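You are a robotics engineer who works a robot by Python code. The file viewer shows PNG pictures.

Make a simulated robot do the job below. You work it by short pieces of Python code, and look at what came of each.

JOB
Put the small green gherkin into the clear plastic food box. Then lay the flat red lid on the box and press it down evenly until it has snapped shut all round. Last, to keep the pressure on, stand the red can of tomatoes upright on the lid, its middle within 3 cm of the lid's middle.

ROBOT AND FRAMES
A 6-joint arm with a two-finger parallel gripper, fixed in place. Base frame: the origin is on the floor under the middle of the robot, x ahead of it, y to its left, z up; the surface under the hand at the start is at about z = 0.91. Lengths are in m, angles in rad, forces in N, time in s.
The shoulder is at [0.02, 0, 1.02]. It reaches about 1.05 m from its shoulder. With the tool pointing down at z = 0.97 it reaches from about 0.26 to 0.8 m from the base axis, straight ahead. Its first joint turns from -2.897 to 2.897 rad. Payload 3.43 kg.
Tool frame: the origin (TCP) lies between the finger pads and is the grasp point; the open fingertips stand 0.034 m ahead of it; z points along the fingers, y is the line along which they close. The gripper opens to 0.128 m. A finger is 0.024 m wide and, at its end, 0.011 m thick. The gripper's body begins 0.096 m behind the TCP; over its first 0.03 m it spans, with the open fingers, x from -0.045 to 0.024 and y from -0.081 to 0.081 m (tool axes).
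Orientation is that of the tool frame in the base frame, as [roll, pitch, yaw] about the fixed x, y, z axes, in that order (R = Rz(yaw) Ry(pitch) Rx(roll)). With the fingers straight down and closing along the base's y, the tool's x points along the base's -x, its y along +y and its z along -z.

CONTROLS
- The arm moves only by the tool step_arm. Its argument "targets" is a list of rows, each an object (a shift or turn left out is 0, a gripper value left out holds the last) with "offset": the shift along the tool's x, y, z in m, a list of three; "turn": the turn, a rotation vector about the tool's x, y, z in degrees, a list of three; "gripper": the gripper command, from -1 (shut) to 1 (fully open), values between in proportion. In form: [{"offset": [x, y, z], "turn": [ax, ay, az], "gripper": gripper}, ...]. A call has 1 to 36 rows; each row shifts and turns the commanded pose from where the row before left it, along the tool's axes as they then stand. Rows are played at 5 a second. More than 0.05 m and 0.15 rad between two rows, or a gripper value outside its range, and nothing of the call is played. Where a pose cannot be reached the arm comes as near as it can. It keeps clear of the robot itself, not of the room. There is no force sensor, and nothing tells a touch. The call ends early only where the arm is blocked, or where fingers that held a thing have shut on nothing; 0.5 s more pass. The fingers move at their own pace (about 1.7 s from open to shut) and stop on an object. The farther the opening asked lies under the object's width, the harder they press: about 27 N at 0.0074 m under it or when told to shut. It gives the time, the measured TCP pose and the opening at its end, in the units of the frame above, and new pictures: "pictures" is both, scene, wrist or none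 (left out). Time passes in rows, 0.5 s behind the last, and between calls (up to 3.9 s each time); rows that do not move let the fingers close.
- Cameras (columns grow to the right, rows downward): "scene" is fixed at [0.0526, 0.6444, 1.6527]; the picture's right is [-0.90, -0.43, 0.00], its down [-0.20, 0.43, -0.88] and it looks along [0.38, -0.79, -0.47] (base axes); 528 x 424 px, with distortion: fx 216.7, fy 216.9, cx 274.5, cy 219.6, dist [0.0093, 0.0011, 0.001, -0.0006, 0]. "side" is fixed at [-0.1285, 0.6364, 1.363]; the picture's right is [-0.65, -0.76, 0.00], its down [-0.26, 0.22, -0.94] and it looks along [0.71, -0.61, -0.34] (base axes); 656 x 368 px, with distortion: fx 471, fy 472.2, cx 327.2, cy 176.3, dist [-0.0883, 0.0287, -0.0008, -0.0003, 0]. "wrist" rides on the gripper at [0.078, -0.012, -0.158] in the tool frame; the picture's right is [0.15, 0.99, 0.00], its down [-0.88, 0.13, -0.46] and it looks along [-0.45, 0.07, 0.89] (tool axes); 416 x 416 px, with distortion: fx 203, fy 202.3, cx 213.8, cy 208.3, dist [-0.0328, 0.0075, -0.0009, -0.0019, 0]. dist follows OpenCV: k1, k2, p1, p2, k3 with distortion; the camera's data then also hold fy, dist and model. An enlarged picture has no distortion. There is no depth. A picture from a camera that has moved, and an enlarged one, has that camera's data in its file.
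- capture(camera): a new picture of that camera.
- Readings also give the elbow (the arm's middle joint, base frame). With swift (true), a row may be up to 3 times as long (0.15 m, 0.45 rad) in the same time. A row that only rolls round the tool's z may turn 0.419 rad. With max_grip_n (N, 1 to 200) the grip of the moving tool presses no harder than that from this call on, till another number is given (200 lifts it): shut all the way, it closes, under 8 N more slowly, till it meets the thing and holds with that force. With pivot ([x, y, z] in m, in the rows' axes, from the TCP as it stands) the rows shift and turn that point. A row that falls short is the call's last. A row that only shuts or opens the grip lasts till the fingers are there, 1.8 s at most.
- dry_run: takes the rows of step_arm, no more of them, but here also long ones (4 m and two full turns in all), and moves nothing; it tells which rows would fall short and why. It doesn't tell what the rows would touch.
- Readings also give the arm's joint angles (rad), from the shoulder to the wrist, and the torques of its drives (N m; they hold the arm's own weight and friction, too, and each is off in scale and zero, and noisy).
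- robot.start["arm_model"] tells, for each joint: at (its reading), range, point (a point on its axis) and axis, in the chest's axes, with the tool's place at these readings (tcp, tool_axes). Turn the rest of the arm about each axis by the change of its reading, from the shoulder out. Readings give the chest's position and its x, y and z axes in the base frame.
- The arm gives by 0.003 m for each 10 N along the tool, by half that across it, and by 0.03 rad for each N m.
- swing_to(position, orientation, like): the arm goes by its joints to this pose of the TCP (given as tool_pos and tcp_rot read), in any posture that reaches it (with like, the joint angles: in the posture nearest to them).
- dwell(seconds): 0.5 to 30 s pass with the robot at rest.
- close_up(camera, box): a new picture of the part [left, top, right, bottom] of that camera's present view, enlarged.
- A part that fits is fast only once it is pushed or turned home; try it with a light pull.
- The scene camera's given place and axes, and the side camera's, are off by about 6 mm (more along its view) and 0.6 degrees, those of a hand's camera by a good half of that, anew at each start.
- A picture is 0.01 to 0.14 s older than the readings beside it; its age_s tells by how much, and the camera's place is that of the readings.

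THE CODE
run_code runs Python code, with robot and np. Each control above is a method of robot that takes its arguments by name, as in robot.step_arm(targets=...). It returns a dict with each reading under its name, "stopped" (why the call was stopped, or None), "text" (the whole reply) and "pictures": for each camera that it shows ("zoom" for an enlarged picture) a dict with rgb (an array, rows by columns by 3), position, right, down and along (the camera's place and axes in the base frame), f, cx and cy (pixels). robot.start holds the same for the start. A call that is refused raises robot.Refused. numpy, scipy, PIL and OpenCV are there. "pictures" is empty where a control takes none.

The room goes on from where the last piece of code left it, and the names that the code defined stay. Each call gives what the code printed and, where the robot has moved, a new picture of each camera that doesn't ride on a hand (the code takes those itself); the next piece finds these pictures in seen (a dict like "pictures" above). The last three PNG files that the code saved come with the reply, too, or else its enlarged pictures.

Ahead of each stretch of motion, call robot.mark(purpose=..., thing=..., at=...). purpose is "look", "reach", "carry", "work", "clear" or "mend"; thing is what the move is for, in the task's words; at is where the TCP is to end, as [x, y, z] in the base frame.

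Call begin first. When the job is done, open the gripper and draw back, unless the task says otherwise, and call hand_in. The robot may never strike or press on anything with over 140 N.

Request:
begin()

```text
The code runs in /workdir/runs/start0.
time: 0.0
tool_pos: [0.4636, 0.0121, 1.2025]
tcp_rot: [-3.141, 0.002, 3.14]
gripper_width: 0.1277
joint angles: [-0.03, 0.002, 0.0, 1.576, 0.0, 1.562, 0.03]
joint torques: [0.67, -11.67, 0.93, -8.74, 0.04, 0.01, 0.04]
elbow: [0.0612, 0.0019, 1.4175]
chest position: [-0.0001, -0.0005, 1.0186]
chest axes: [[1.0, -0.0002, -0.0002], [0.0002, 1.0, 0.0], [0.0002, 0.0, 1.0]]
at 0 s; pictures: scene, side
```

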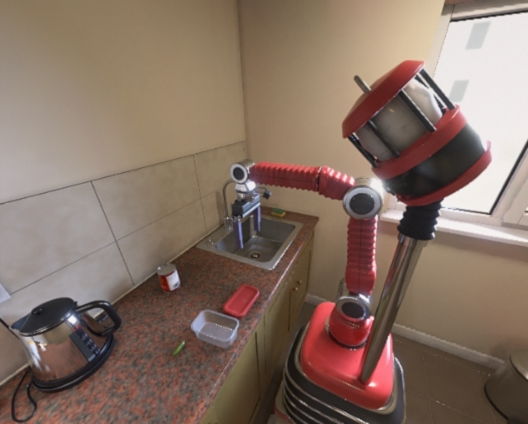

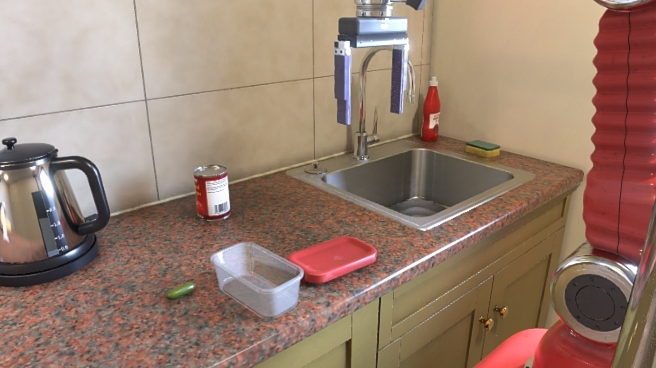

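```python
from PIL import Image
import cv2, json
print(robot.start.keys())
print(robot.start['text'])
print(robot.start['arm_model'])
for k,v in robot.start['pictures'].items():
    print(k,{a:b for a,b in v.items() if a!='rgb'})
w=robot.capture(camera='wrist')
print(w['text'])
p=w['pictures']['wrist']
print({a:b for a,b in p.items() if a!='rgb'})
W0=p
Image.fromarray(p['rgb']).resize((832,832),Image.LANCZOS).save('w0.png')
z=robot.close_up(camera='side',box=[150,200,400,340])
Z1=z['pictures']['zoom']
print(z['text'],{a:b for a,b in Z1.items() if a!='rgb'},Z1['rgb'].shape)
Image.fromarray(Z1['rgb']).save('z1.png')
z=robot.close_up(camera='scene',box=[150,255,280,365])
Z2=z['pictures']['zoom']
print(z['text'],{a:b for a,b in Z2.items() if a!='rgb'},Z2['rgb'].shape)
Image.fromarray(Z2['rgb']).save('z2.png')
```

```text
dict_keys(['stopped', 'text', 'time', 'tool_pos', 'tcp_rot', 'gripper_width', 'joint angles', 'joint torques', 'elbow', 'chest position', 'chest axes', 'pictures', 'arm_model'])
time: 0.0
tool_pos: [0.4636, 0.0121, 1.2025]
tcp_rot: [-3.141, 0.002, 3.14]
gripper_width: 0.1277
joint angles: [-0.03, 0.002, 0.0, 1.576, 0.0, 1.562, 0.03]
joint torques: [0.67, -11.67, 0.93, -8.74, 0.04, 0.01, 0.04]
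elbow: [0.0612, 0.0019, 1.4175]
chest position: [-0.0001, -0.0005, 1.0186]
chest axes: [[1.0, -0.0002, -0.0002], [0.0002, 1.0, 0.0], [0.0002, 0.0, 1.0]]
{'at': [-0.0295, 0.00175, 0.0, 1.57673, 0.00052, 1.56172, 0.02915], 'range': [[-2.86234, 2.86234], [-1.46608, 2.05949], [0.0, 0.0], [0.03491, 2.56563], [-2.86234, 2.86234], [-2.00713, 2.00713], [-3.00197, 3.00197]], 'point': [[0.0198, 0.0, -0.1735], [0.0198, 0.0, 0.0015], [0.0199, 0.0, 0.121], [0.0604, 0.0012, 0.3998], [0.1891, 0.005, 0.4389], [0.4621, 0.013, 0.4369], [0.4622, 0.013, 0.3669]], 'axis': [[0.0002, 0.0, -1.0], [-0.0294, 0.9996, 0.0], [0.0, 0.0, 0.0], [-0.0294, 0.9996, 0.0], [0.9995, 0.0294, -0.0074], [-0.0294, 0.9996, 0.0006], [0.0016, 0.0006, -1.0]], 'slides': [False, False, False, False, False, False, False], 'tcp': [0.4625, 0.0132, 0.1859], 'tool_axes': [[-1.0, -0.0002, -0.0016], [-0.0002, 1.0, 0.0006], [0.0016, 0.0006, -1.0]]}
scene {'position': array([0.0526, 0.6444, 1.6527]), 'right': array([-0.902 , -0.4317,  0.    ]), 'down': array([-0.2047,  0.4277, -0.8804]), 'along': array([ 0.3801, -0.7942, -0.4742]), 'f': 216.7, 'cx': 274.5, 'cy': 219.6, 'fy': 216.9, 'dist': array([ 0.0093,  0.0011,  0.001 , -0.0006,  0.    ]), 'model': 'radial', 'age_s': 0.074}
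wrist {'position': array([0.3843, 0.0029, 1.3627]), 'right': array([-1.479e-01,  9.890e-01,  5.000e-04]), 'down': array([0.8798, 0.1313, 0.4569]), 'along': array([ 0.4518,  0.068 , -0.8895]), 'f': 203.0, 'cx': 213.8, 'cy': 208.3, 'fy': 202.3, 'dist': array([-0.0328,  0.0075, -0.0009, -0.0019,  0.    ]), 'model': 'radial', 'age_s': 0.038}
side {'position': array([-0.1285,  0.6364,  1.363 ]), 'right': array([-0.6532, -0.7572,  0.    ]), 'down': array([-0.2565,  0.2212, -0.9409]), 'along': array([ 0.7124, -0.6146, -0.3387]), 'f': 471.0, 'cx': 327.2, 'cy': 176.3, 'fy': 472.2, 'dist': array([-0.0883,  0.0287, -0.0008, -0.0003,  0.    ]), 'model': 'radial', 'age_s': 0.124}
taken
{'position': array([0.3843, 0.0029, 1.3627]), 'right': array([-1.479e-01,  9.890e-01,  5.000e-04]), 'down': array([0.8798, 0.1313, 0.4569]), 'along': array([ 0.4518,  0.068 , -0.8895]), 'f': 203.0, 'cx': 213.8, 'cy': 208.3, 'fy': 202.3, 'dist': array([-0.0328,  0.0075, -0.0009, -0.0019,  0.    ]), 'model': 'radial', 'age_s': 0.038}
2.57 times; it has an f, cx and cy of its own {'position': array([-0.1285,  0.6364,  1.363 ]), 'right': array([-0.6532, -0.7572,  0.    ]), 'down': array([-0.2565,  0.2212, -0.9409]), 'along': array([ 0.7124, -0.6146, -0.3387]), 'f': 1211.9, 'cx': 466.1, 'cy': -59.1, 'age_s': 0.124} (373, 656, 3)
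3.89 times; it has an f, cx and cy of its own {'position': array([0.0526, 0.6444, 1.6527]), 'right': array([-0.902 , -0.4317,  0.    ]), 'down': array([-0.2047,  0.4277, -0.8804]), 'along': array([ 0.3801, -0.7942, -0.4742]), 'f': 843.1, 'cx': 494.2, 'cy': -136.8, 'age_s': 0.074} (425, 528, 3)
at 0 s; pictures: w0.png, z1.png, z2.png
```

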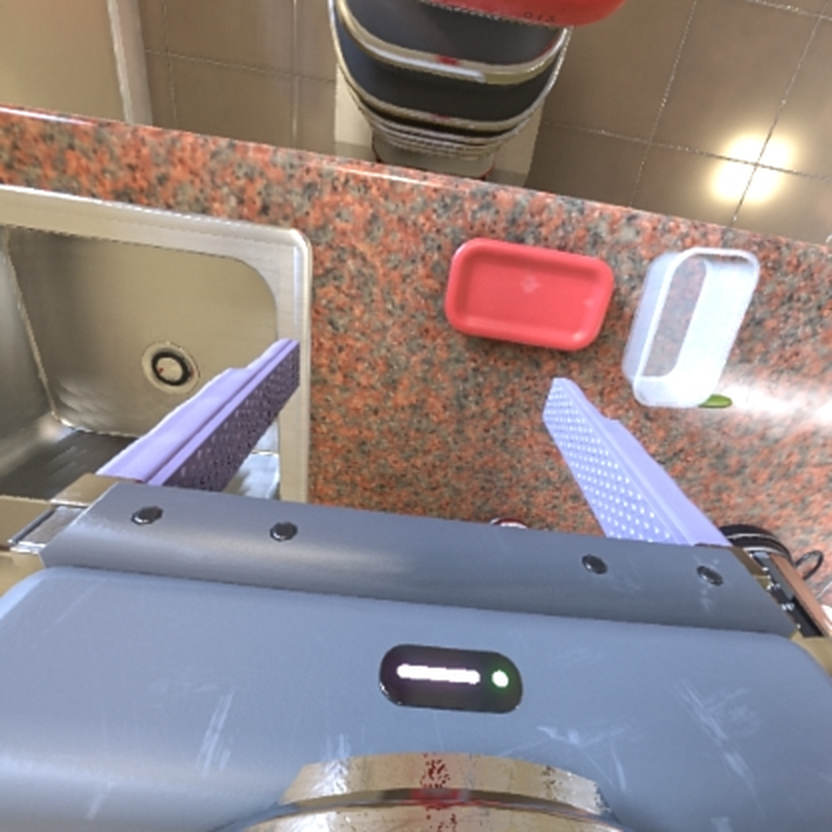

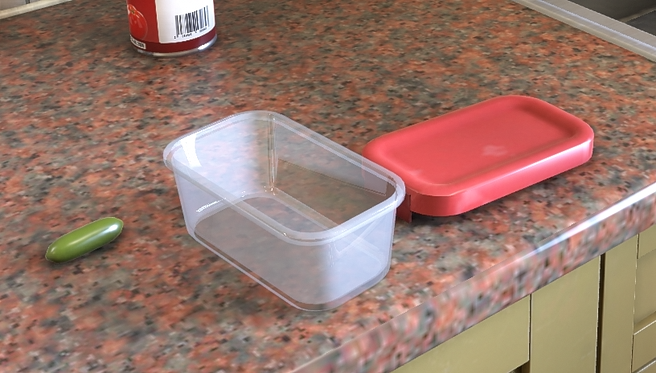

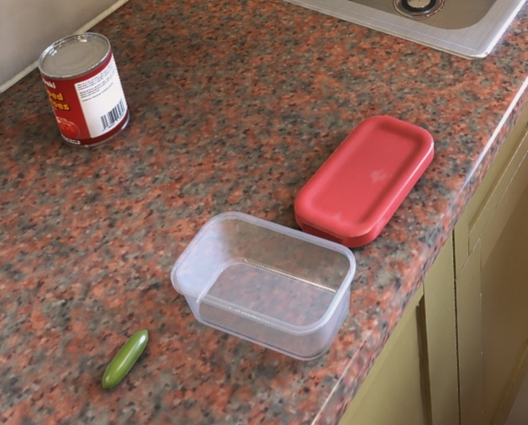

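```python
from scipy.spatial.transform import Rotation as Rot
from scipy.optimize import least_squares
def Kd(p):
    K=np.array([[p['f'],0,p['cx']],[0,p.get('fy',p['f']),p['cy']],[0,0,1.]])
    return K,np.array(p.get('dist',np.zeros(5)),float)
def Rc(p):
    R=np.array([p['right'],p['down'],p['along']],float)
    u,s,vt=np.linalg.svd(R); return u@vt
def proj(p,P):
    P=np.atleast_2d(np.array(P,float)); K,d=Kd(p)
    Q=(P-p['position'])@Rc(p).T
    return cv2.projectPoints(Q,np.zeros(3),np.zeros(3),K,d)[0].reshape(-1,2)
def ray(p,uv):
    K,d=Kd(p); uv=np.atleast_2d(np.array(uv,float))
    n=cv2.undistortPoints(uv.reshape(-1,1,2),K,d).reshape(-1,2)
    r=np.c_[n,np.ones(len(n))]@Rc(p)
    return r/np.linalg.norm(r,axis=1)[:,None]
def onz(p,uv,z):
    r=ray(p,uv); t=(z-p['position'][2])/r[:,2]
    return p['position']+r*t[:,None]
def tri(obs):
    A=np.zeros((3,3));b=np.zeros(3)
    for p,uv in obs:
        r=ray(p,uv)[0]; M=np.eye(3)-np.outer(r,r); A+=M; b+=M@p['position']
    X=np.linalg.solve(A,b)
    return X,[np.round(proj(p,X)[0]-uv,1) for p,uv in obs]
def zoom(cam,box,name=None,s=1):
    z=robot.close_up(camera=cam,box=[int(b) for b in box])['pictures']['zoom']
    if name:
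        im=Image.fromarray(z['rgb'])
        if s!=1: im=im.resize((int(im.width*s),int(im.height*s)),Image.LANCZOS)
        im.save(name)
    return z
np.set_printoptions(precision=4,suppress=True)
Sb=zoom('side',[200,235,320,325],'a.png',2)
Sl=zoom('side',[278,225,388,290],'b.png',2)
Wl=zoom('wrist',[215,100,315,200],'c.png',2)
for q in (Sb,Sl,Wl): print(q['rgb'].shape,q['f'])
print(tri([(Z1,(85,240)),(Z2,(125,359))]))
print(tri([(Z1,(47,256)),(Z2,(106,386))]))
print(tri([(Z1,(123,224)),(Z2,(146,332))]))
```

```text
(373, 656, 3) 1910.0
(373, 656, 3) 2679.5
(416, 416, 3) 826.7
(array([0.5378, 0.3839, 0.9179]), [array([ 2.2, -0.9]), array([-1.4,  1.4])])
(array([0.5325, 0.41  , 0.9207]), [array([ 3.9, -1.7]), array([-2.5,  2.6])])
(array([0.5405, 0.3568, 0.9169]), [array([ 1.6, -0.6]), array([-1.,  1.])])
at 0 s; pictures: a.png, b.png, c.png
```

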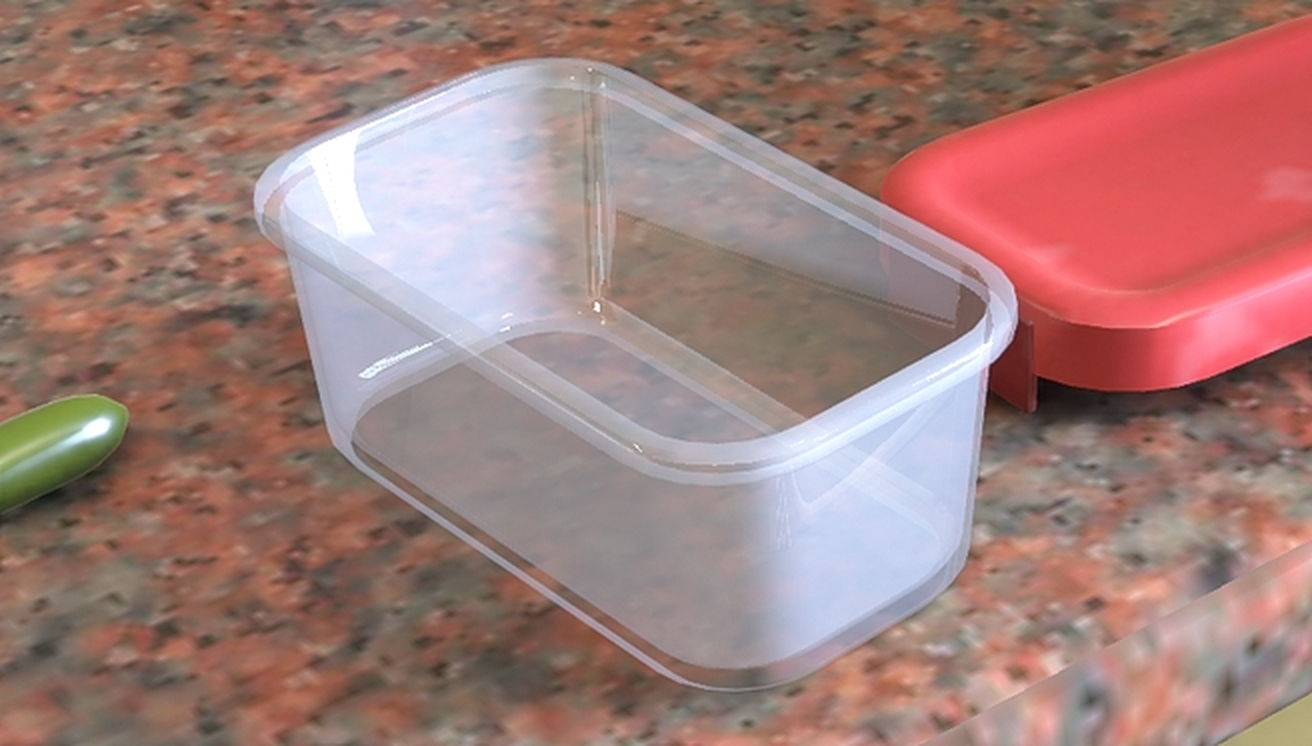

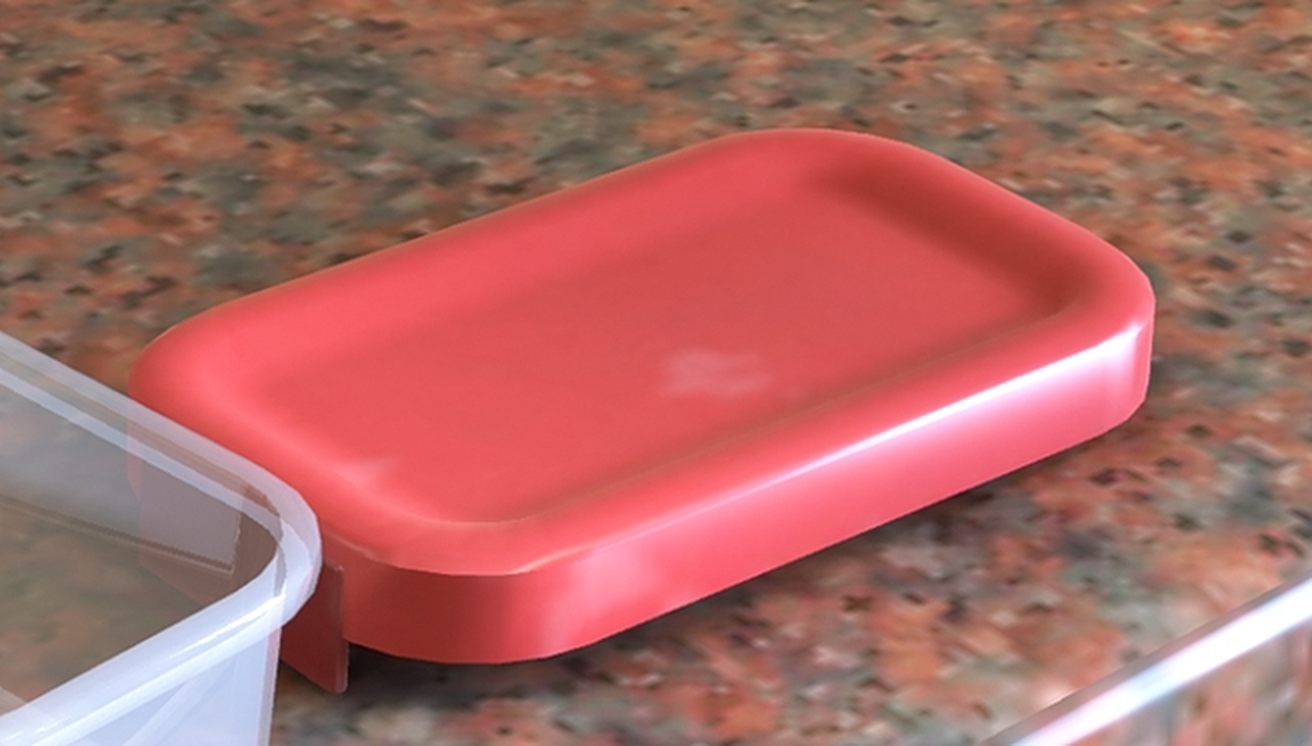

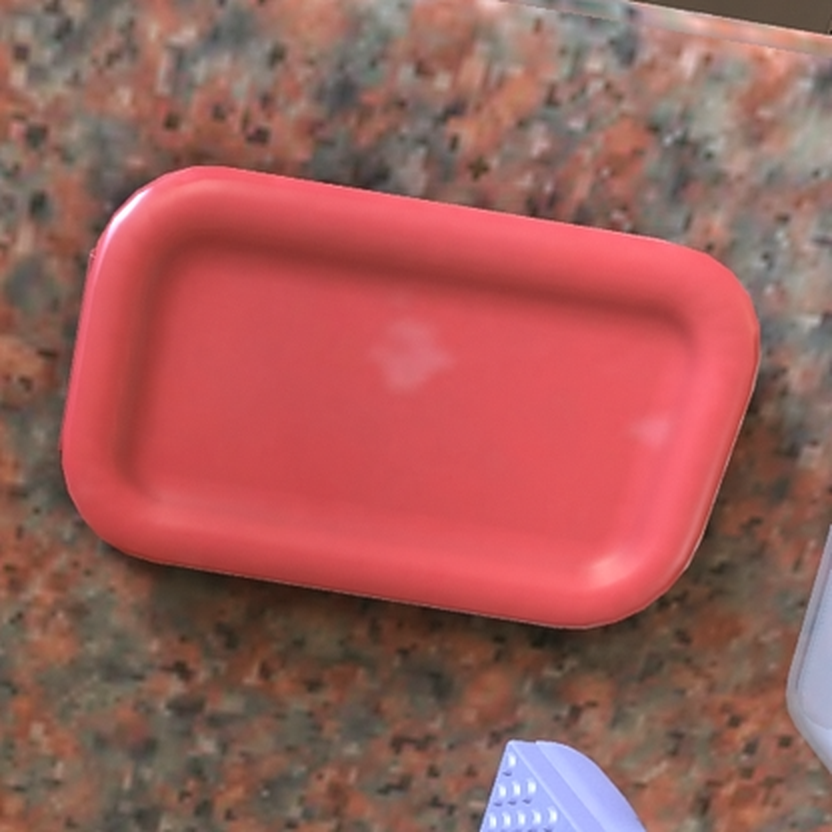

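```python
Wb=zoom('wrist',[300,115,396,211],'a.png',2)
Cb=zoom('scene',[165,280,265,360],'b.png',2)
Sc=zoom('side',[160,158,270,228],'c.png',2)
```

```text
at 0 s; pictures: a.png, b.png, c.png
```

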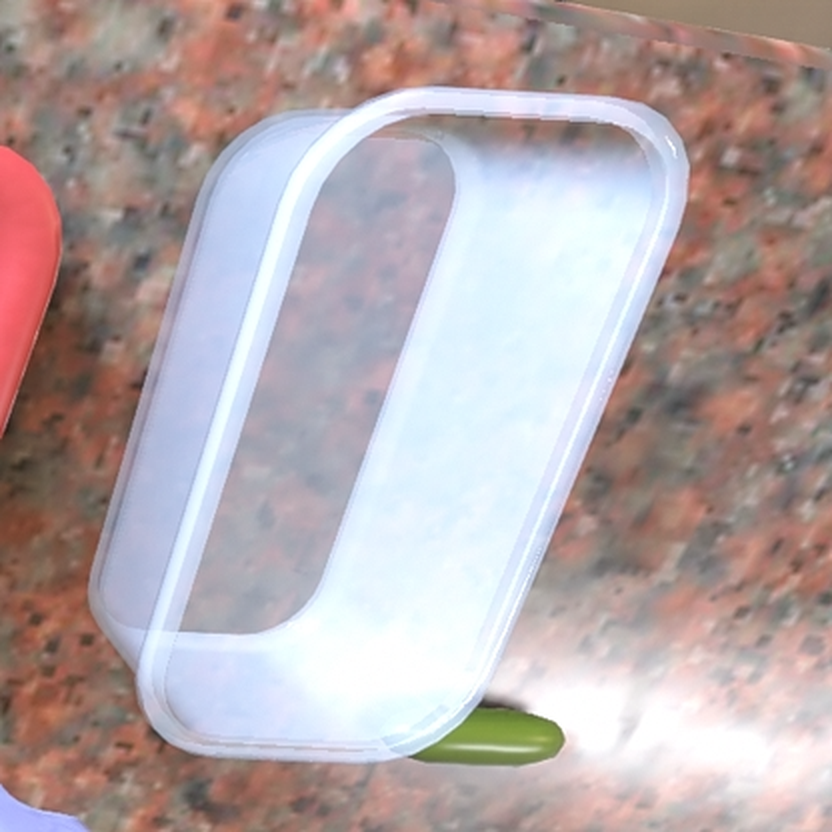

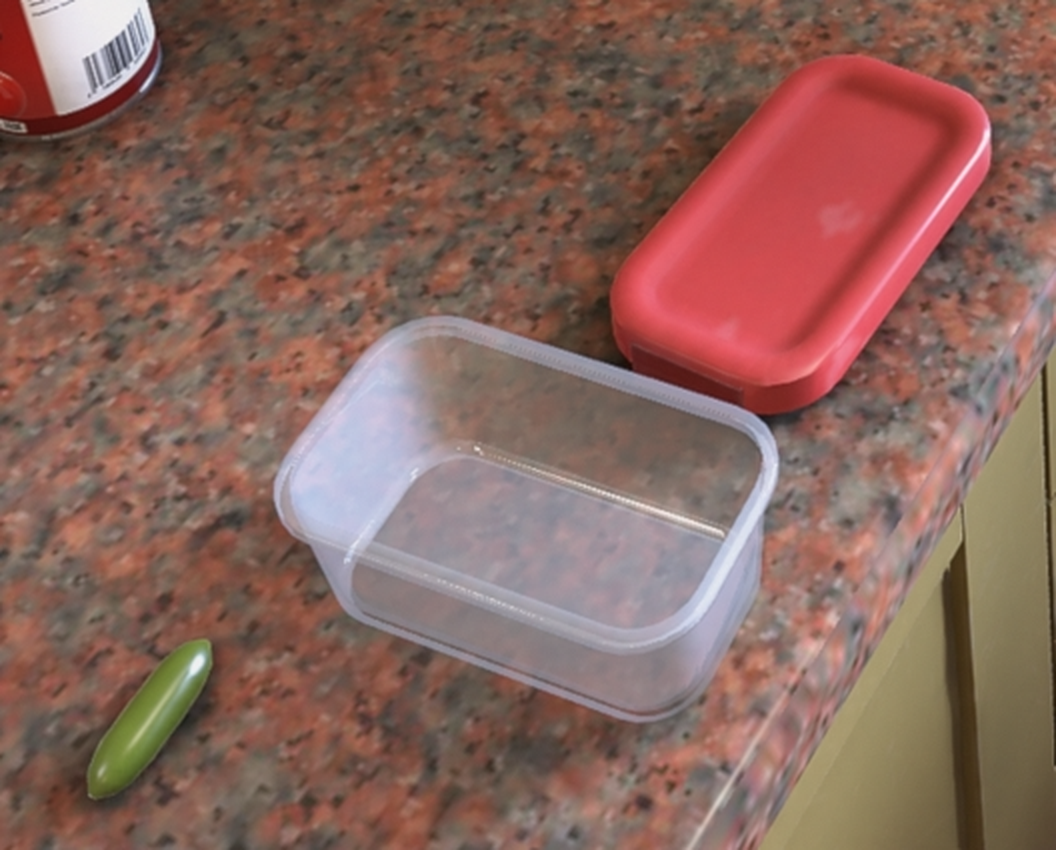

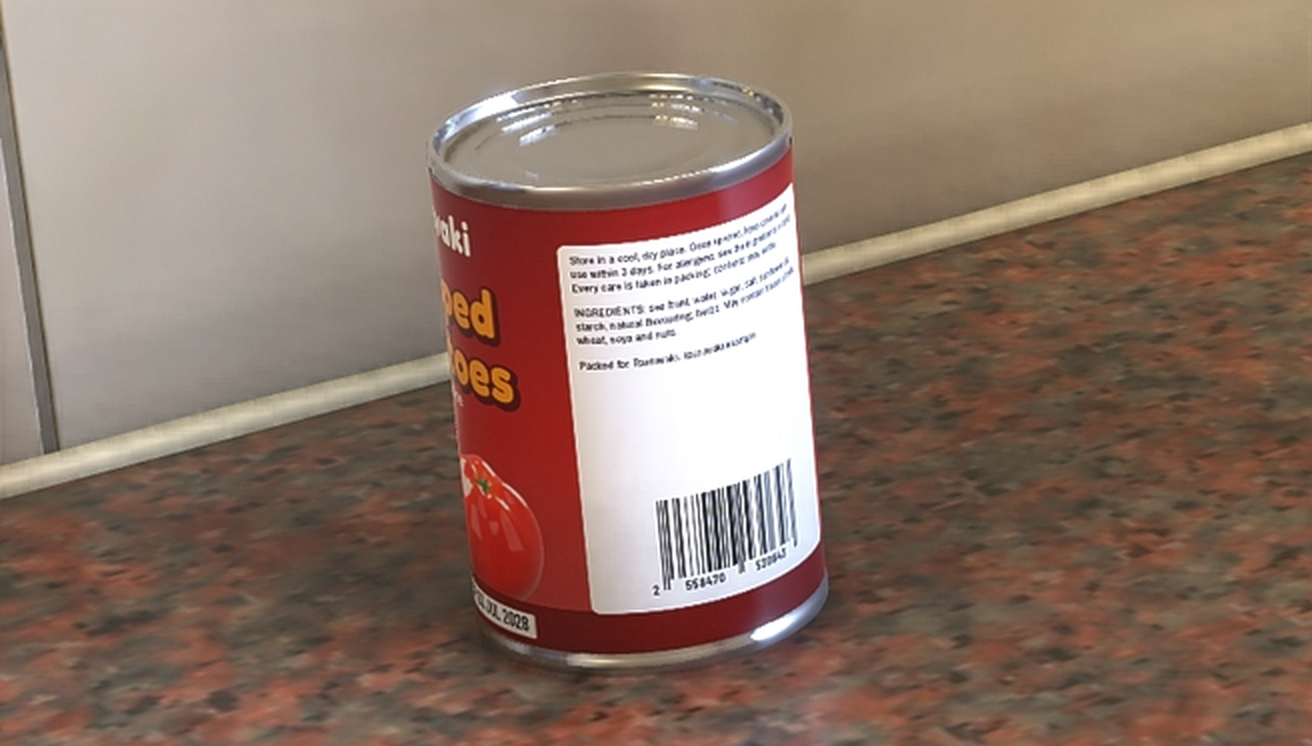

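```python
def ortho(p,z,x0,x1,y0,y1,res=0.001):
    # rows: x increasing downward, cols: y increasing right
    xs=np.arange(x0,x1,res); ys=np.arange(y0,y1,res)
    X,Y=np.meshgrid(xs,ys,indexing='ij')
    P=np.c_[X.ravel(),Y.ravel(),np.full(X.size,z)]
    Q=(P-p['position'])@Rc(p).T
    K,d=Kd(p)
    a=Q[:,0]/Q[:,2]; b=Q[:,1]/Q[:,2]; r2=a*a+b*b
    k=1+d[0]*r2+d[1]*r2*r2
    u=(a*k+2*d[2]*a*b+d[3]*(r2+2*a*a))*K[0,0]+K[0,2]
    v=(b*k+d[2]*(r2+2*b*b)+2*d[3]*a*b)*K[1,1]+K[1,2]
    u[Q[:,2]<0.01]=-10
    return cv2.remap(p['rgb'],u.reshape(X.shape).astype('f4'),v.reshape(X.shape).astype('f4'),cv2.INTER_CUBIC)
Sw=zoom('side',[140,190,420,368])
Cw=zoom('scene',[140,245,300,385])
Ww=zoom('wrist',[160,90,350,280])
Ww2=zoom('wrist',[256,110,416,270])
ims=[ortho(p,0.91,0.3,0.8,-0.1,0.5) for p in (Sw,Cw,Ww,Ww2)]
Image.fromarray(np.vstack([np.hstack(ims[:2]),np.hstack(ims[2:])])).save('a.png')
```

```text
at 0 s; pictures: a.png
```

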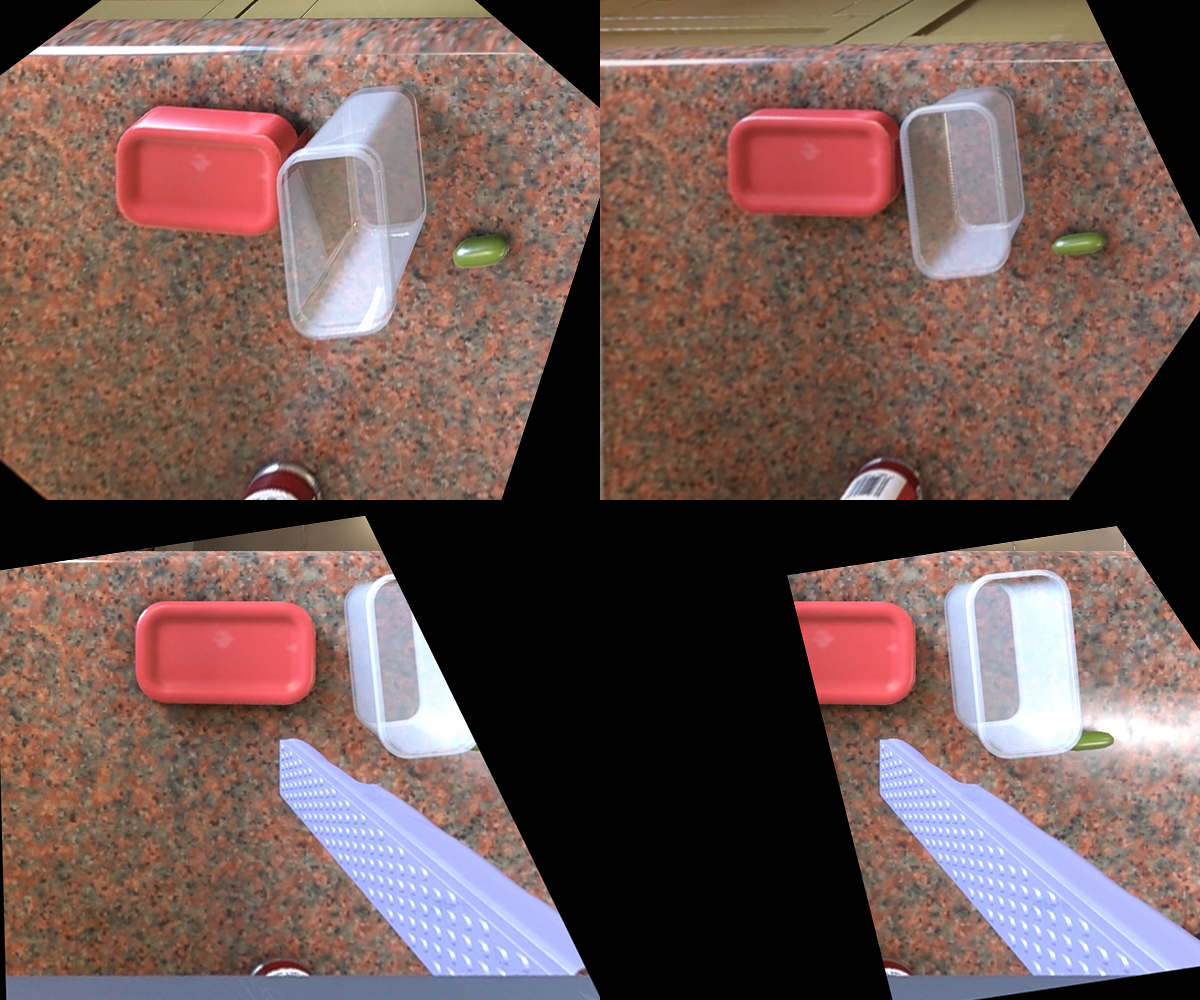

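```python
def camof(p):
    if np.allclose(p['position'],[0.0526,0.6444,1.6527],atol=1e-3): return 'scene'
    if np.allclose(p['position'],[-0.1285,0.6364,1.363],atol=1e-3): return 'side'
    return 'wrist'
COR={'scene':np.zeros(6),'side':np.zeros(6),'wrist':np.zeros(6)}; ZC=0.91
def cor(p,C=None):
    if p.get('corrected'): return p
    C=COR if C is None else C
    c=C[camof(p)]; q=dict(p); R=Rc(p)
    q['position']=p['position']+c[:3]@R
    R2=Rot.from_rotvec(c[3:]).as_matrix()@R
    q['right'],q['down'],q['along']=R2; q['corrected']=True
    return q
def feat(im):
    f=im.astype('f4'); 
    f=cv2.GaussianBlur(f,(0,0),1.2)-cv2.GaussianBlur(f,(0,0),7)
    return f
def match(pa,pb,reg=(0.36,0.85,-0.15,0.6),res=0.001,h=16,sr=16,step=20,thr=0.72):
    qa,qb=cor(pa),cor(pb)
    A0=ortho(qa,ZC,*reg,res);B0=ortho(qb,ZC,*reg,res);A=feat(A0);B=feat(B0)
    out=[]
    for i in range(h+sr,A.shape[0]-h-sr,step):
        for j in range(h+sr,A.shape[1]-h-sr,step):
            a0=A0[i-h:i+h+1,j-h:j+h+1]
            if (a0.sum(2)==0).any(): continue
            if (B0[i-h-3:i+h+4,j-h-3:j+h+4].sum(2)==0).any(): continue
            t=A[i-h:i+h+1,j-h:j+h+1]
            # all quadrants must be textured, not blue/red plastic
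            a=a0.astype(int)
            if ((a[...,2]-a[...,0]>15).mean()>0.03) or (((a[...,0]-a[...,1]>95)&(a[...,2]>=a[...,1])).mean()>0.03): continue
            s=cv2.matchTemplate(B[i-h-sr:i+h+sr+1,j-h-sr:j+h+sr+1],t,cv2.TM_CCOEFF_NORMED)
            k=np.unravel_index(s.argmax(),s.shape)
            if s[k]<thr or min(k)==0 or max(k)==2*sr: continue
            di=0.5*(s[k[0]-1,k[1]]-s[k[0]+1,k[1]])/(s[k[0]-1,k[1]]-2*s[k]+s[k[0]+1,k[1]])
            dj=0.5*(s[k[0],k[1]-1]-s[k[0],k[1]+1])/(s[k[0],k[1]-1]-2*s[k]+s[k[0],k[1]+1])
            out.append([reg[0]+i*res,reg[2]+j*res,ZC,reg[0]+(i+k[0]-sr+di)*res,reg[2]+(j+k[1]-sr+dj)*res,ZC])
    out=np.array(out)
    if len(out)==0: print('no match'); return None
    d=out[:,3:5]-out[:,:2]
    print(camof(pa),camof(pb),len(out),'mean mm',d.mean(0)*1e3,'sd',d.std(0)*1e3)
    return (pa,pb,proj(qa,out[:,:3]),proj(qb,out[:,3:]))
MS=[match(Sw,Cw),match(Sw,Ww),match(Cw,Ww),match(Sw,Ww2),match(Cw,Ww2)]
MS=[m for m in MS if m]
EXTRA=[]
def bundle():
    global ZC
    def un(x): return {'scene':x[:6],'side':x[6:12],'wrist':x[12:18]},x[18]
    def f(x):
        C,z=un(x); r=[]
        for pa,pb,ua,ub in MS:
            d=(onz(cor(pa,C),ua,z)-onz(cor(pb,C),ub,z))[:,:2].ravel()
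            r.append(d/0.0005/max(1,np.sqrt(len(ua)/25)))
        for p,uv,P,s in EXTRA:
            q=cor(p,C); rr=ray(q,uv)[0]; v=np.array(P)-q['position']
            r.append((v-rr*(v@rr))/s)
        for k,s in (('scene',1),('side',1),('wrist',.55)):
            r.append(C[k]/(s*np.array([.004,.004,.007,.007,.007,.007])))
        r.append([(z-0.91)/0.006])
        return np.concatenate(r)
    x0=np.r_[COR['scene'],COR['side'],COR['wrist'],ZC]
    s=least_squares(f,x0,loss='soft_l1',x_scale=0.005)
    C,ZC=un(s.x); COR.update(C)
    sd=np.sqrt(np.diag(np.linalg.inv(s.jac.T@s.jac)))
    print(COR,ZC,'sd',sd[12:])
    for pa,pb,ua,ub in MS:
        d=(onz(cor(pa),ua,ZC)-onz(cor(pb),ub,ZC))[:,:2]
        print(camof(pa),camof(pb),len(d),np.median(d,0)*1e3,np.median(abs(d),0)*1e3)
bundle()
Sf=zoom('side',[315,60,435,130],'a.png',2)
Cf=zoom('scene',[205,190,295,262],'b.png',2)
```

```text
side scene 398 mean mm [-1.0602  2.7677] sd [2.7319 4.141 ]
side wrist 212 mean mm [-3.7258 -2.822 ] sd [0.9153 1.4155]
scene wrist 214 mean mm [-3.5507 -7.1558] sd [2.3473 1.7952]
side wrist 63 mean mm [-2.0408 -5.0609] sd [0.9844 1.444 ]
scene wrist 67 mean mm [-0.4146 -3.1738] sd [1.7714 2.1428]
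{'scene': array([-0.0002, -0.0021, -0.0032, -0.0004, -0.0098, -0.0063]), 'side': array([ 0.0041, -0.0005,  0.0152,  0.0014, -0.0002, -0.0023]), 'wrist': array([ 0.0012, -0.0002,  0.0035, -0.0006, -0.002 ,  0.0004])} 0.9125536816654178 sd [0.0025 0.002  0.0032 0.0012 0.0016 0.0026 0.0038]
side scene 398 [-0.0057  0.0231] [0.049  0.0681]
side wrist 212 [-0.0121  0.066 ] [0.0348 0.0795]
scene wrist 214 [-0.0012  0.0185] [0.0456 0.0501]
side wrist 63 [-0.0052  0.0191] [0.0562 0.0617]
scene wrist 67 [-0.0174  0.0058] [0.0631 0.0845]
at 0 s; pictures: a.png, b.png
```

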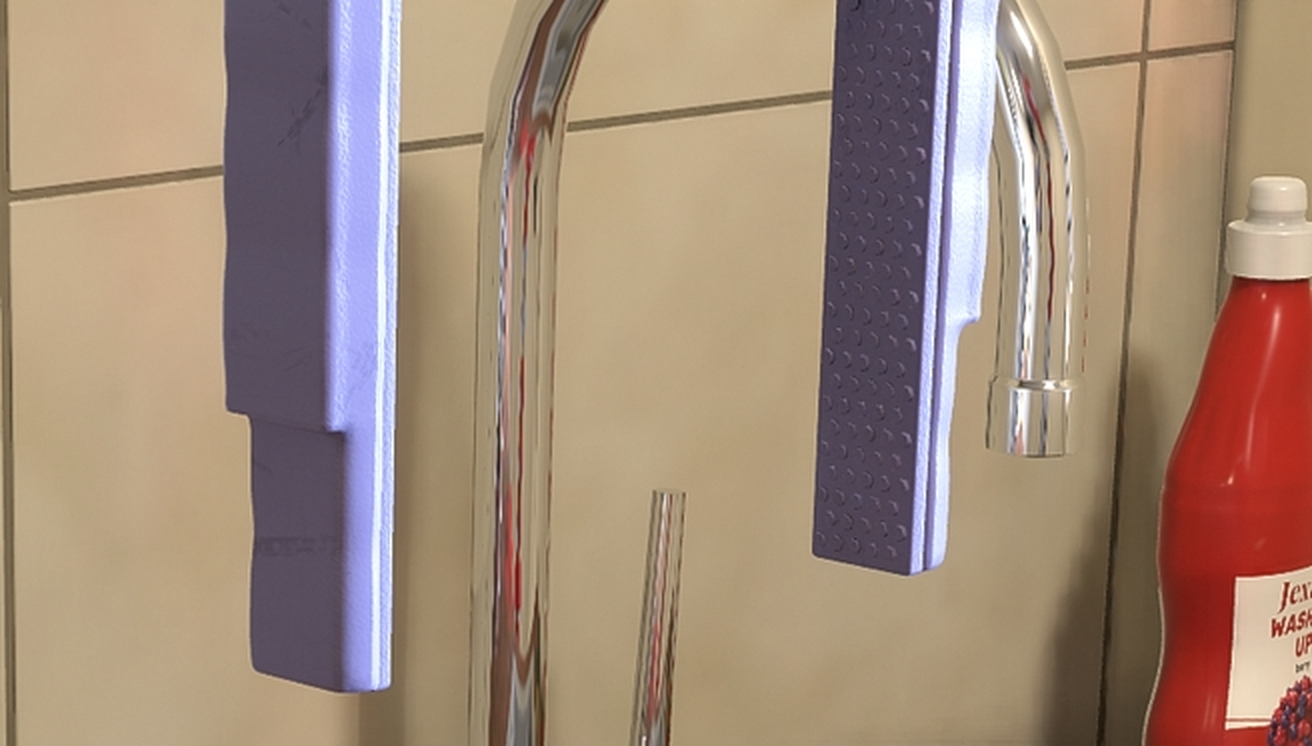

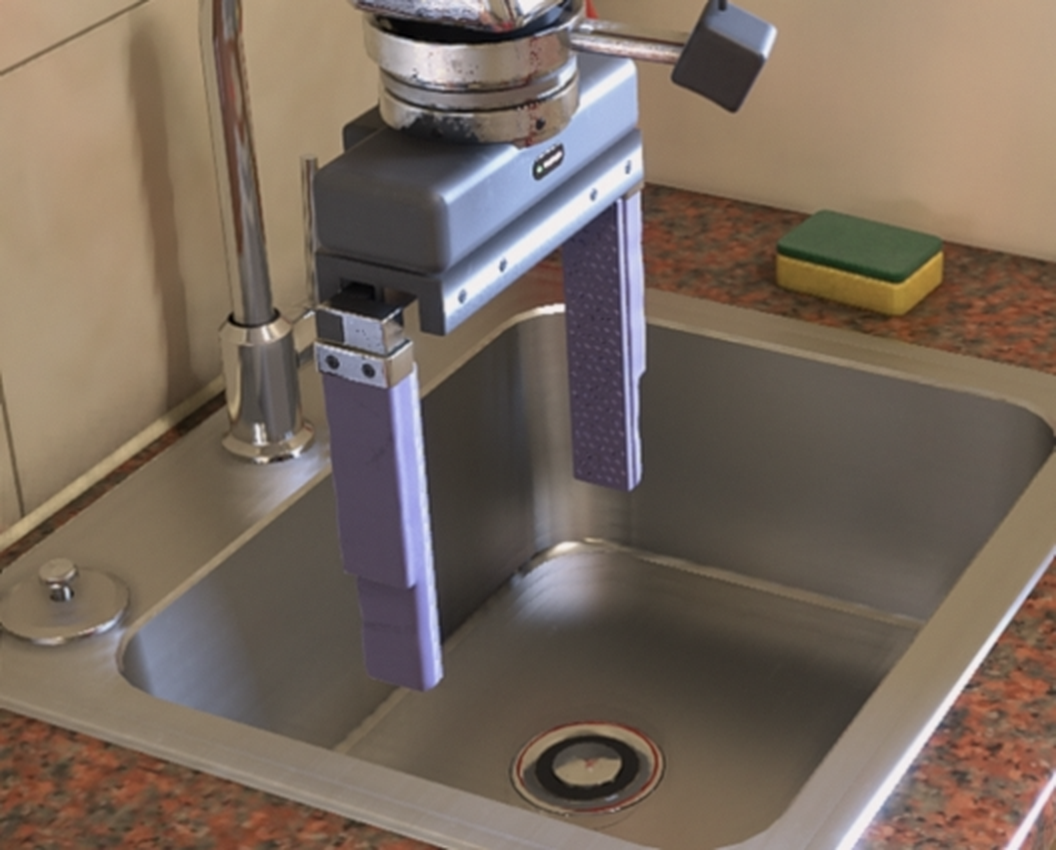

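```python
ST=robot.start
def pose(r): return np.array(r['tool_pos']),Rot.from_euler('xyz',r['tcp_rot']).as_matrix()
def tips(r):
    p,R=pose(r); w=r['gripper_width']/2
    return np.array([p+R@np.array([sx*0.012,sy*w,0.034]) for sy in (-1,1) for sx in (-1,1)])
T=tips(ST); print(T)
print(proj(cor(Sf),T)*2+.5); print(proj(cor(Cf),T)*2+.5)
Wf1=zoom('wrist',[105,145,175,215]);Wf2=zoom('wrist',[250,165,320,235])
print(proj(cor(Wf1),T)*2+.5,proj(cor(Wf2),T)*2+.5)
Image.fromarray(Wf1['rgb']).resize((832,832),Image.LANCZOS).save('a.png')
Image.fromarray(Wf2['rgb']).resize((832,832),Image.LANCZOS).save('b.png')
p,R=pose(ST); print(R.T@(W0['position']-p), Rc(W0)@R)
```

```text
[[ 0.4756 -0.0518  1.1686]
 [ 0.4516 -0.0518  1.1685]
 [ 0.4758  0.0759  1.1685]
 [ 0.4518  0.0759  1.1684]]
[[817.2925 545.3684]
 [917.7623 566.7607]
 [299.8167 651.9468]
 [399.0746 677.6643]]
[[574.1127 470.9938]
 [630.8847 485.2637]
 [382.2582 651.2224]
 [443.9075 669.1588]]
[[ 488.9275  576.5262]
 [ 488.97    309.5424]
 [1917.8579  771.4615]
 [1993.0642  526.5629]] [[-1217.9135   339.1744]
 [-1217.8712    73.7808]
 [  202.5056   532.9486]
 [  277.264    289.5087]]
[ 0.079  -0.0094 -0.1604] [[ 0.1495  0.9888 -0.0014]
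 [-0.8805  0.1324 -0.4552]
 [-0.4499  0.0693  0.8904]]
at 0 s; pictures: a.png, b.png
```

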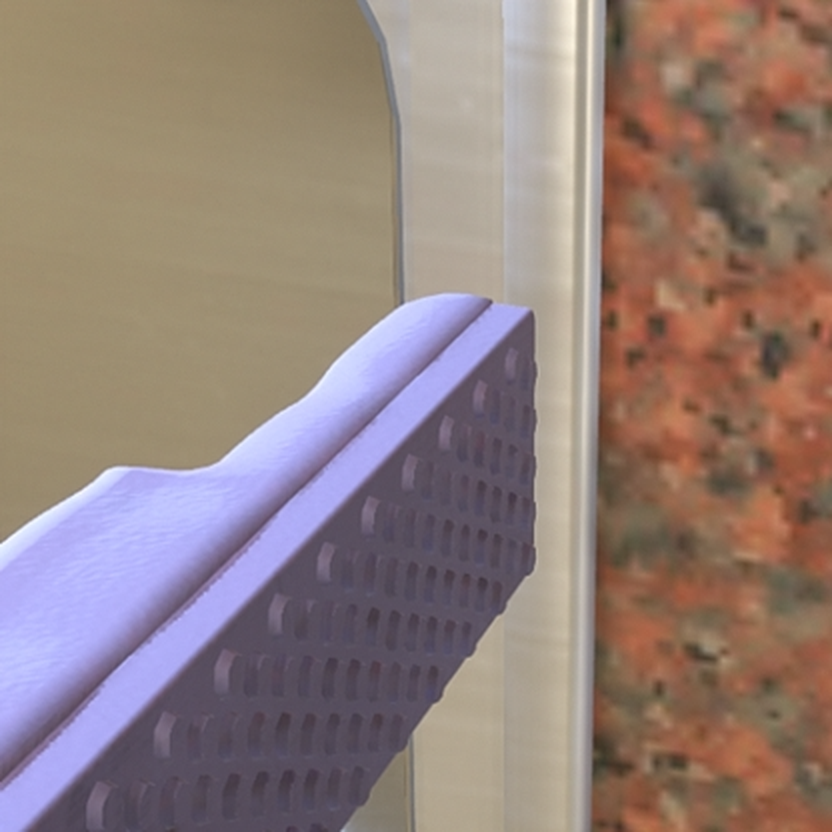

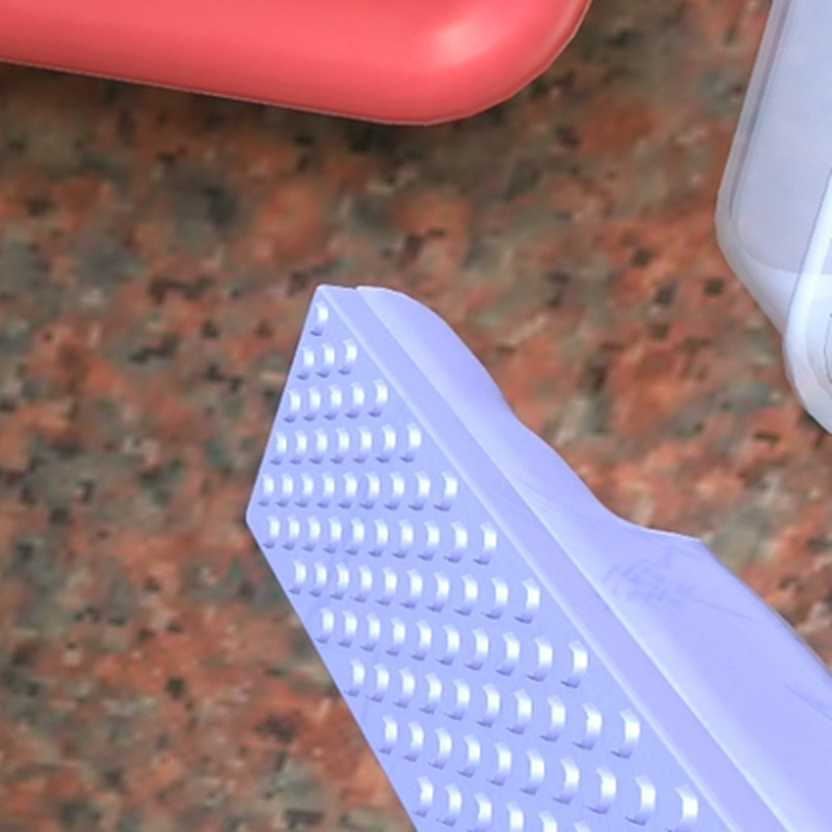

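```python
h2=lambda u:(np.array(u,float)-.5)/2
EXTRA=[(Wf1,h2((533,572)),T[0],.001),(Wf1,h2((533,310)),T[1],.001),(Wf2,h2((247,518)),T[2],.001),(Wf2,h2((319,287)),T[3],.001),
 (Sf,h2((812,556)),T[0],.001),(Sf,h2((911,576)),T[1],.001),(Sf,h2((391,688)),T[3],.001),
 (Cf,h2((574,479)),T[0],.001),(Cf,h2((628,492)),T[1],.001),(Cf,h2((442,679)),T[3],.001)]
bundle()
for p,uv,P,s in EXTRA: print(camof(p),(proj(cor(p),P)[0]-uv)/p['f']*np.linalg.norm(P-p['position'])*1e3)
def sdf_rr(P,cx,cy,th,a,b,r):
    d=P[:,:2]-[cx,cy]; c,s=np.cos(th),np.sin(th)
    q=np.abs(np.c_[d@[c,s],d@[-s,c]])-[a-r,b-r]
    return np.linalg.norm(np.maximum(q,0),axis=1)+np.minimum(q.max(1),0)-r
def rr(cx,cy,th,a,b,r,z,n=10):
    pts=[]
    for k,(sx,sy) in enumerate([(1,1),(-1,1),(-1,-1),(1,-1)]):
        for t in np.linspace(k*np.pi/2,(k+1)*np.pi/2,n): pts.append([sx*(a-r)+r*np.cos(t),sy*(b-r)+r*np.sin(t)])
    pts=np.array(pts); c,s=np.cos(th),np.sin(th)
    return np.c_[pts@np.array([[c,s],[-s,c]])+[cx,cy],np.full(len(pts),z)]
def over(p,curves,name,s=2):
    im=np.array(Image.fromarray(p['rgb']).resize((p['rgb'].shape[1]*s,p['rgb'].shape[0]*s),Image.LANCZOS))
    cols=[(0,255,0),(255,255,0),(0,255,255),(0,0,255),(255,0,255)]
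    for i,c in enumerate(curves):
        u=(proj(cor(p),c)+.5)*s-.5
        cv2.polylines(im,[np.round(u*16).astype(np.int32)],True,cols[i%5],1,cv2.LINE_AA,4)
    Image.fromarray(im).save(name)
# box rim outer top edge (far sides silhouettes)
obs=[(Sb,[(262,178),(300,146),(380,108),(470,72),(550,57),(620,68),(700,108),(800,161),(900,213),(990,263)]),
     (Cb,[(283,460),(330,395),(380,338),(440,316),(520,334),(600,360),(700,392),(755,415)]),
     (Wb,[(689,180),(672,262),(620,380),(560,522),(500,665),(450,738),(380,761),(280,760),(200,755)])]
obs2=[(Sb,[(270,240),(400,323),(550,419),(640,474),(720,486),(800,466),(900,412),(990,360)]),(Cb,[(290,532),(400,578),(520,622),(620,653),(680,638)]),(Wb,[(140,660),(185,510),(240,325),(287,185),(420,87),(600,95)])]
def f(x):
    r=[sdf_rr(onz(cor(p),h2(u),x[6]),*x[:6]) for p,u in obs]+[sdf_rr(onz(cor(p),h2(u),x[7]),*x[:6]) for p,u in obs2]
    return np.concatenate(r)*1e3
s=least_squares(f,[.455,.285,.08,.083,.047,.02,.97,.966],x_scale=.01);BOX=s.x;print(BOX,np.round(s.fun,1))
cv=[rr(*BOX[:7]),rr(*BOX[:6],BOX[7])]
over(Sb,cv,'a.png');over(Cb,cv,'b.png');over(Wb,cv,'c.png')
```

```text
{'scene': array([-0.0004, -0.0048, -0.001 , -0.0002, -0.0106, -0.0067]), 'side': array([ 0.0051, -0.0024,  0.0175,  0.0015, -0.001 , -0.0027]), 'wrist': array([-0.0023,  0.0005,  0.0029, -0.0001, -0.0017, -0.0006])} 0.9134274349576967 sd [0.0006 0.0005 0.0011 0.0011 0.0014 0.0023 0.0015]
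side scene 398 [-0.0036  0.021 ] [0.0494 0.0683]
side wrist 212 [0.0017 0.0704] [0.0369 0.0826]
scene wrist 214 [0.0063 0.0225] [0.0451 0.0559]
side wrist 63 [-0.0023  0.0208] [0.0577 0.0687]
scene wrist 67 [-0.0176 -0.0003] [0.0592 0.0876]
wrist [-0.1805 -0.3761]
wrist [ 0.0081 -0.7784]
wrist [-0.7529  0.4714]
wrist [-0.3326 -0.6799]
side [-0.5436 -0.3721]
side [-0.2298 -0.0692]
side [-0.2744 -0.0194]
scene [-0.6533 -0.3204]
scene [0.4302 0.1803]
scene [-0.0768 -0.3584]
[0.454  0.2785 0.0961 0.0796 0.0446 0.026  0.9724 0.9681] [-0.8 -1.   0.3 -0.3  0.1 -0.2 -0.  -0.2 -0.2 -0.5 -0.3  0.1 -0.4 -0.4
  0.6  0.6  0.7  0.3 -0.7  0.9  0.2 -0.  -0.2  1.6  0.   0.6  0.7 -0.5
 -0.5 -0.1  0.5  1.   0.  -0.2 -0.3 -0.2 -0.1 -0.1 -0.6  0.3 -0.4 -0.2
  0.2 -0.3 -0.2  0.1]
at 0 s; pictures: a.png, b.png, c.png
```

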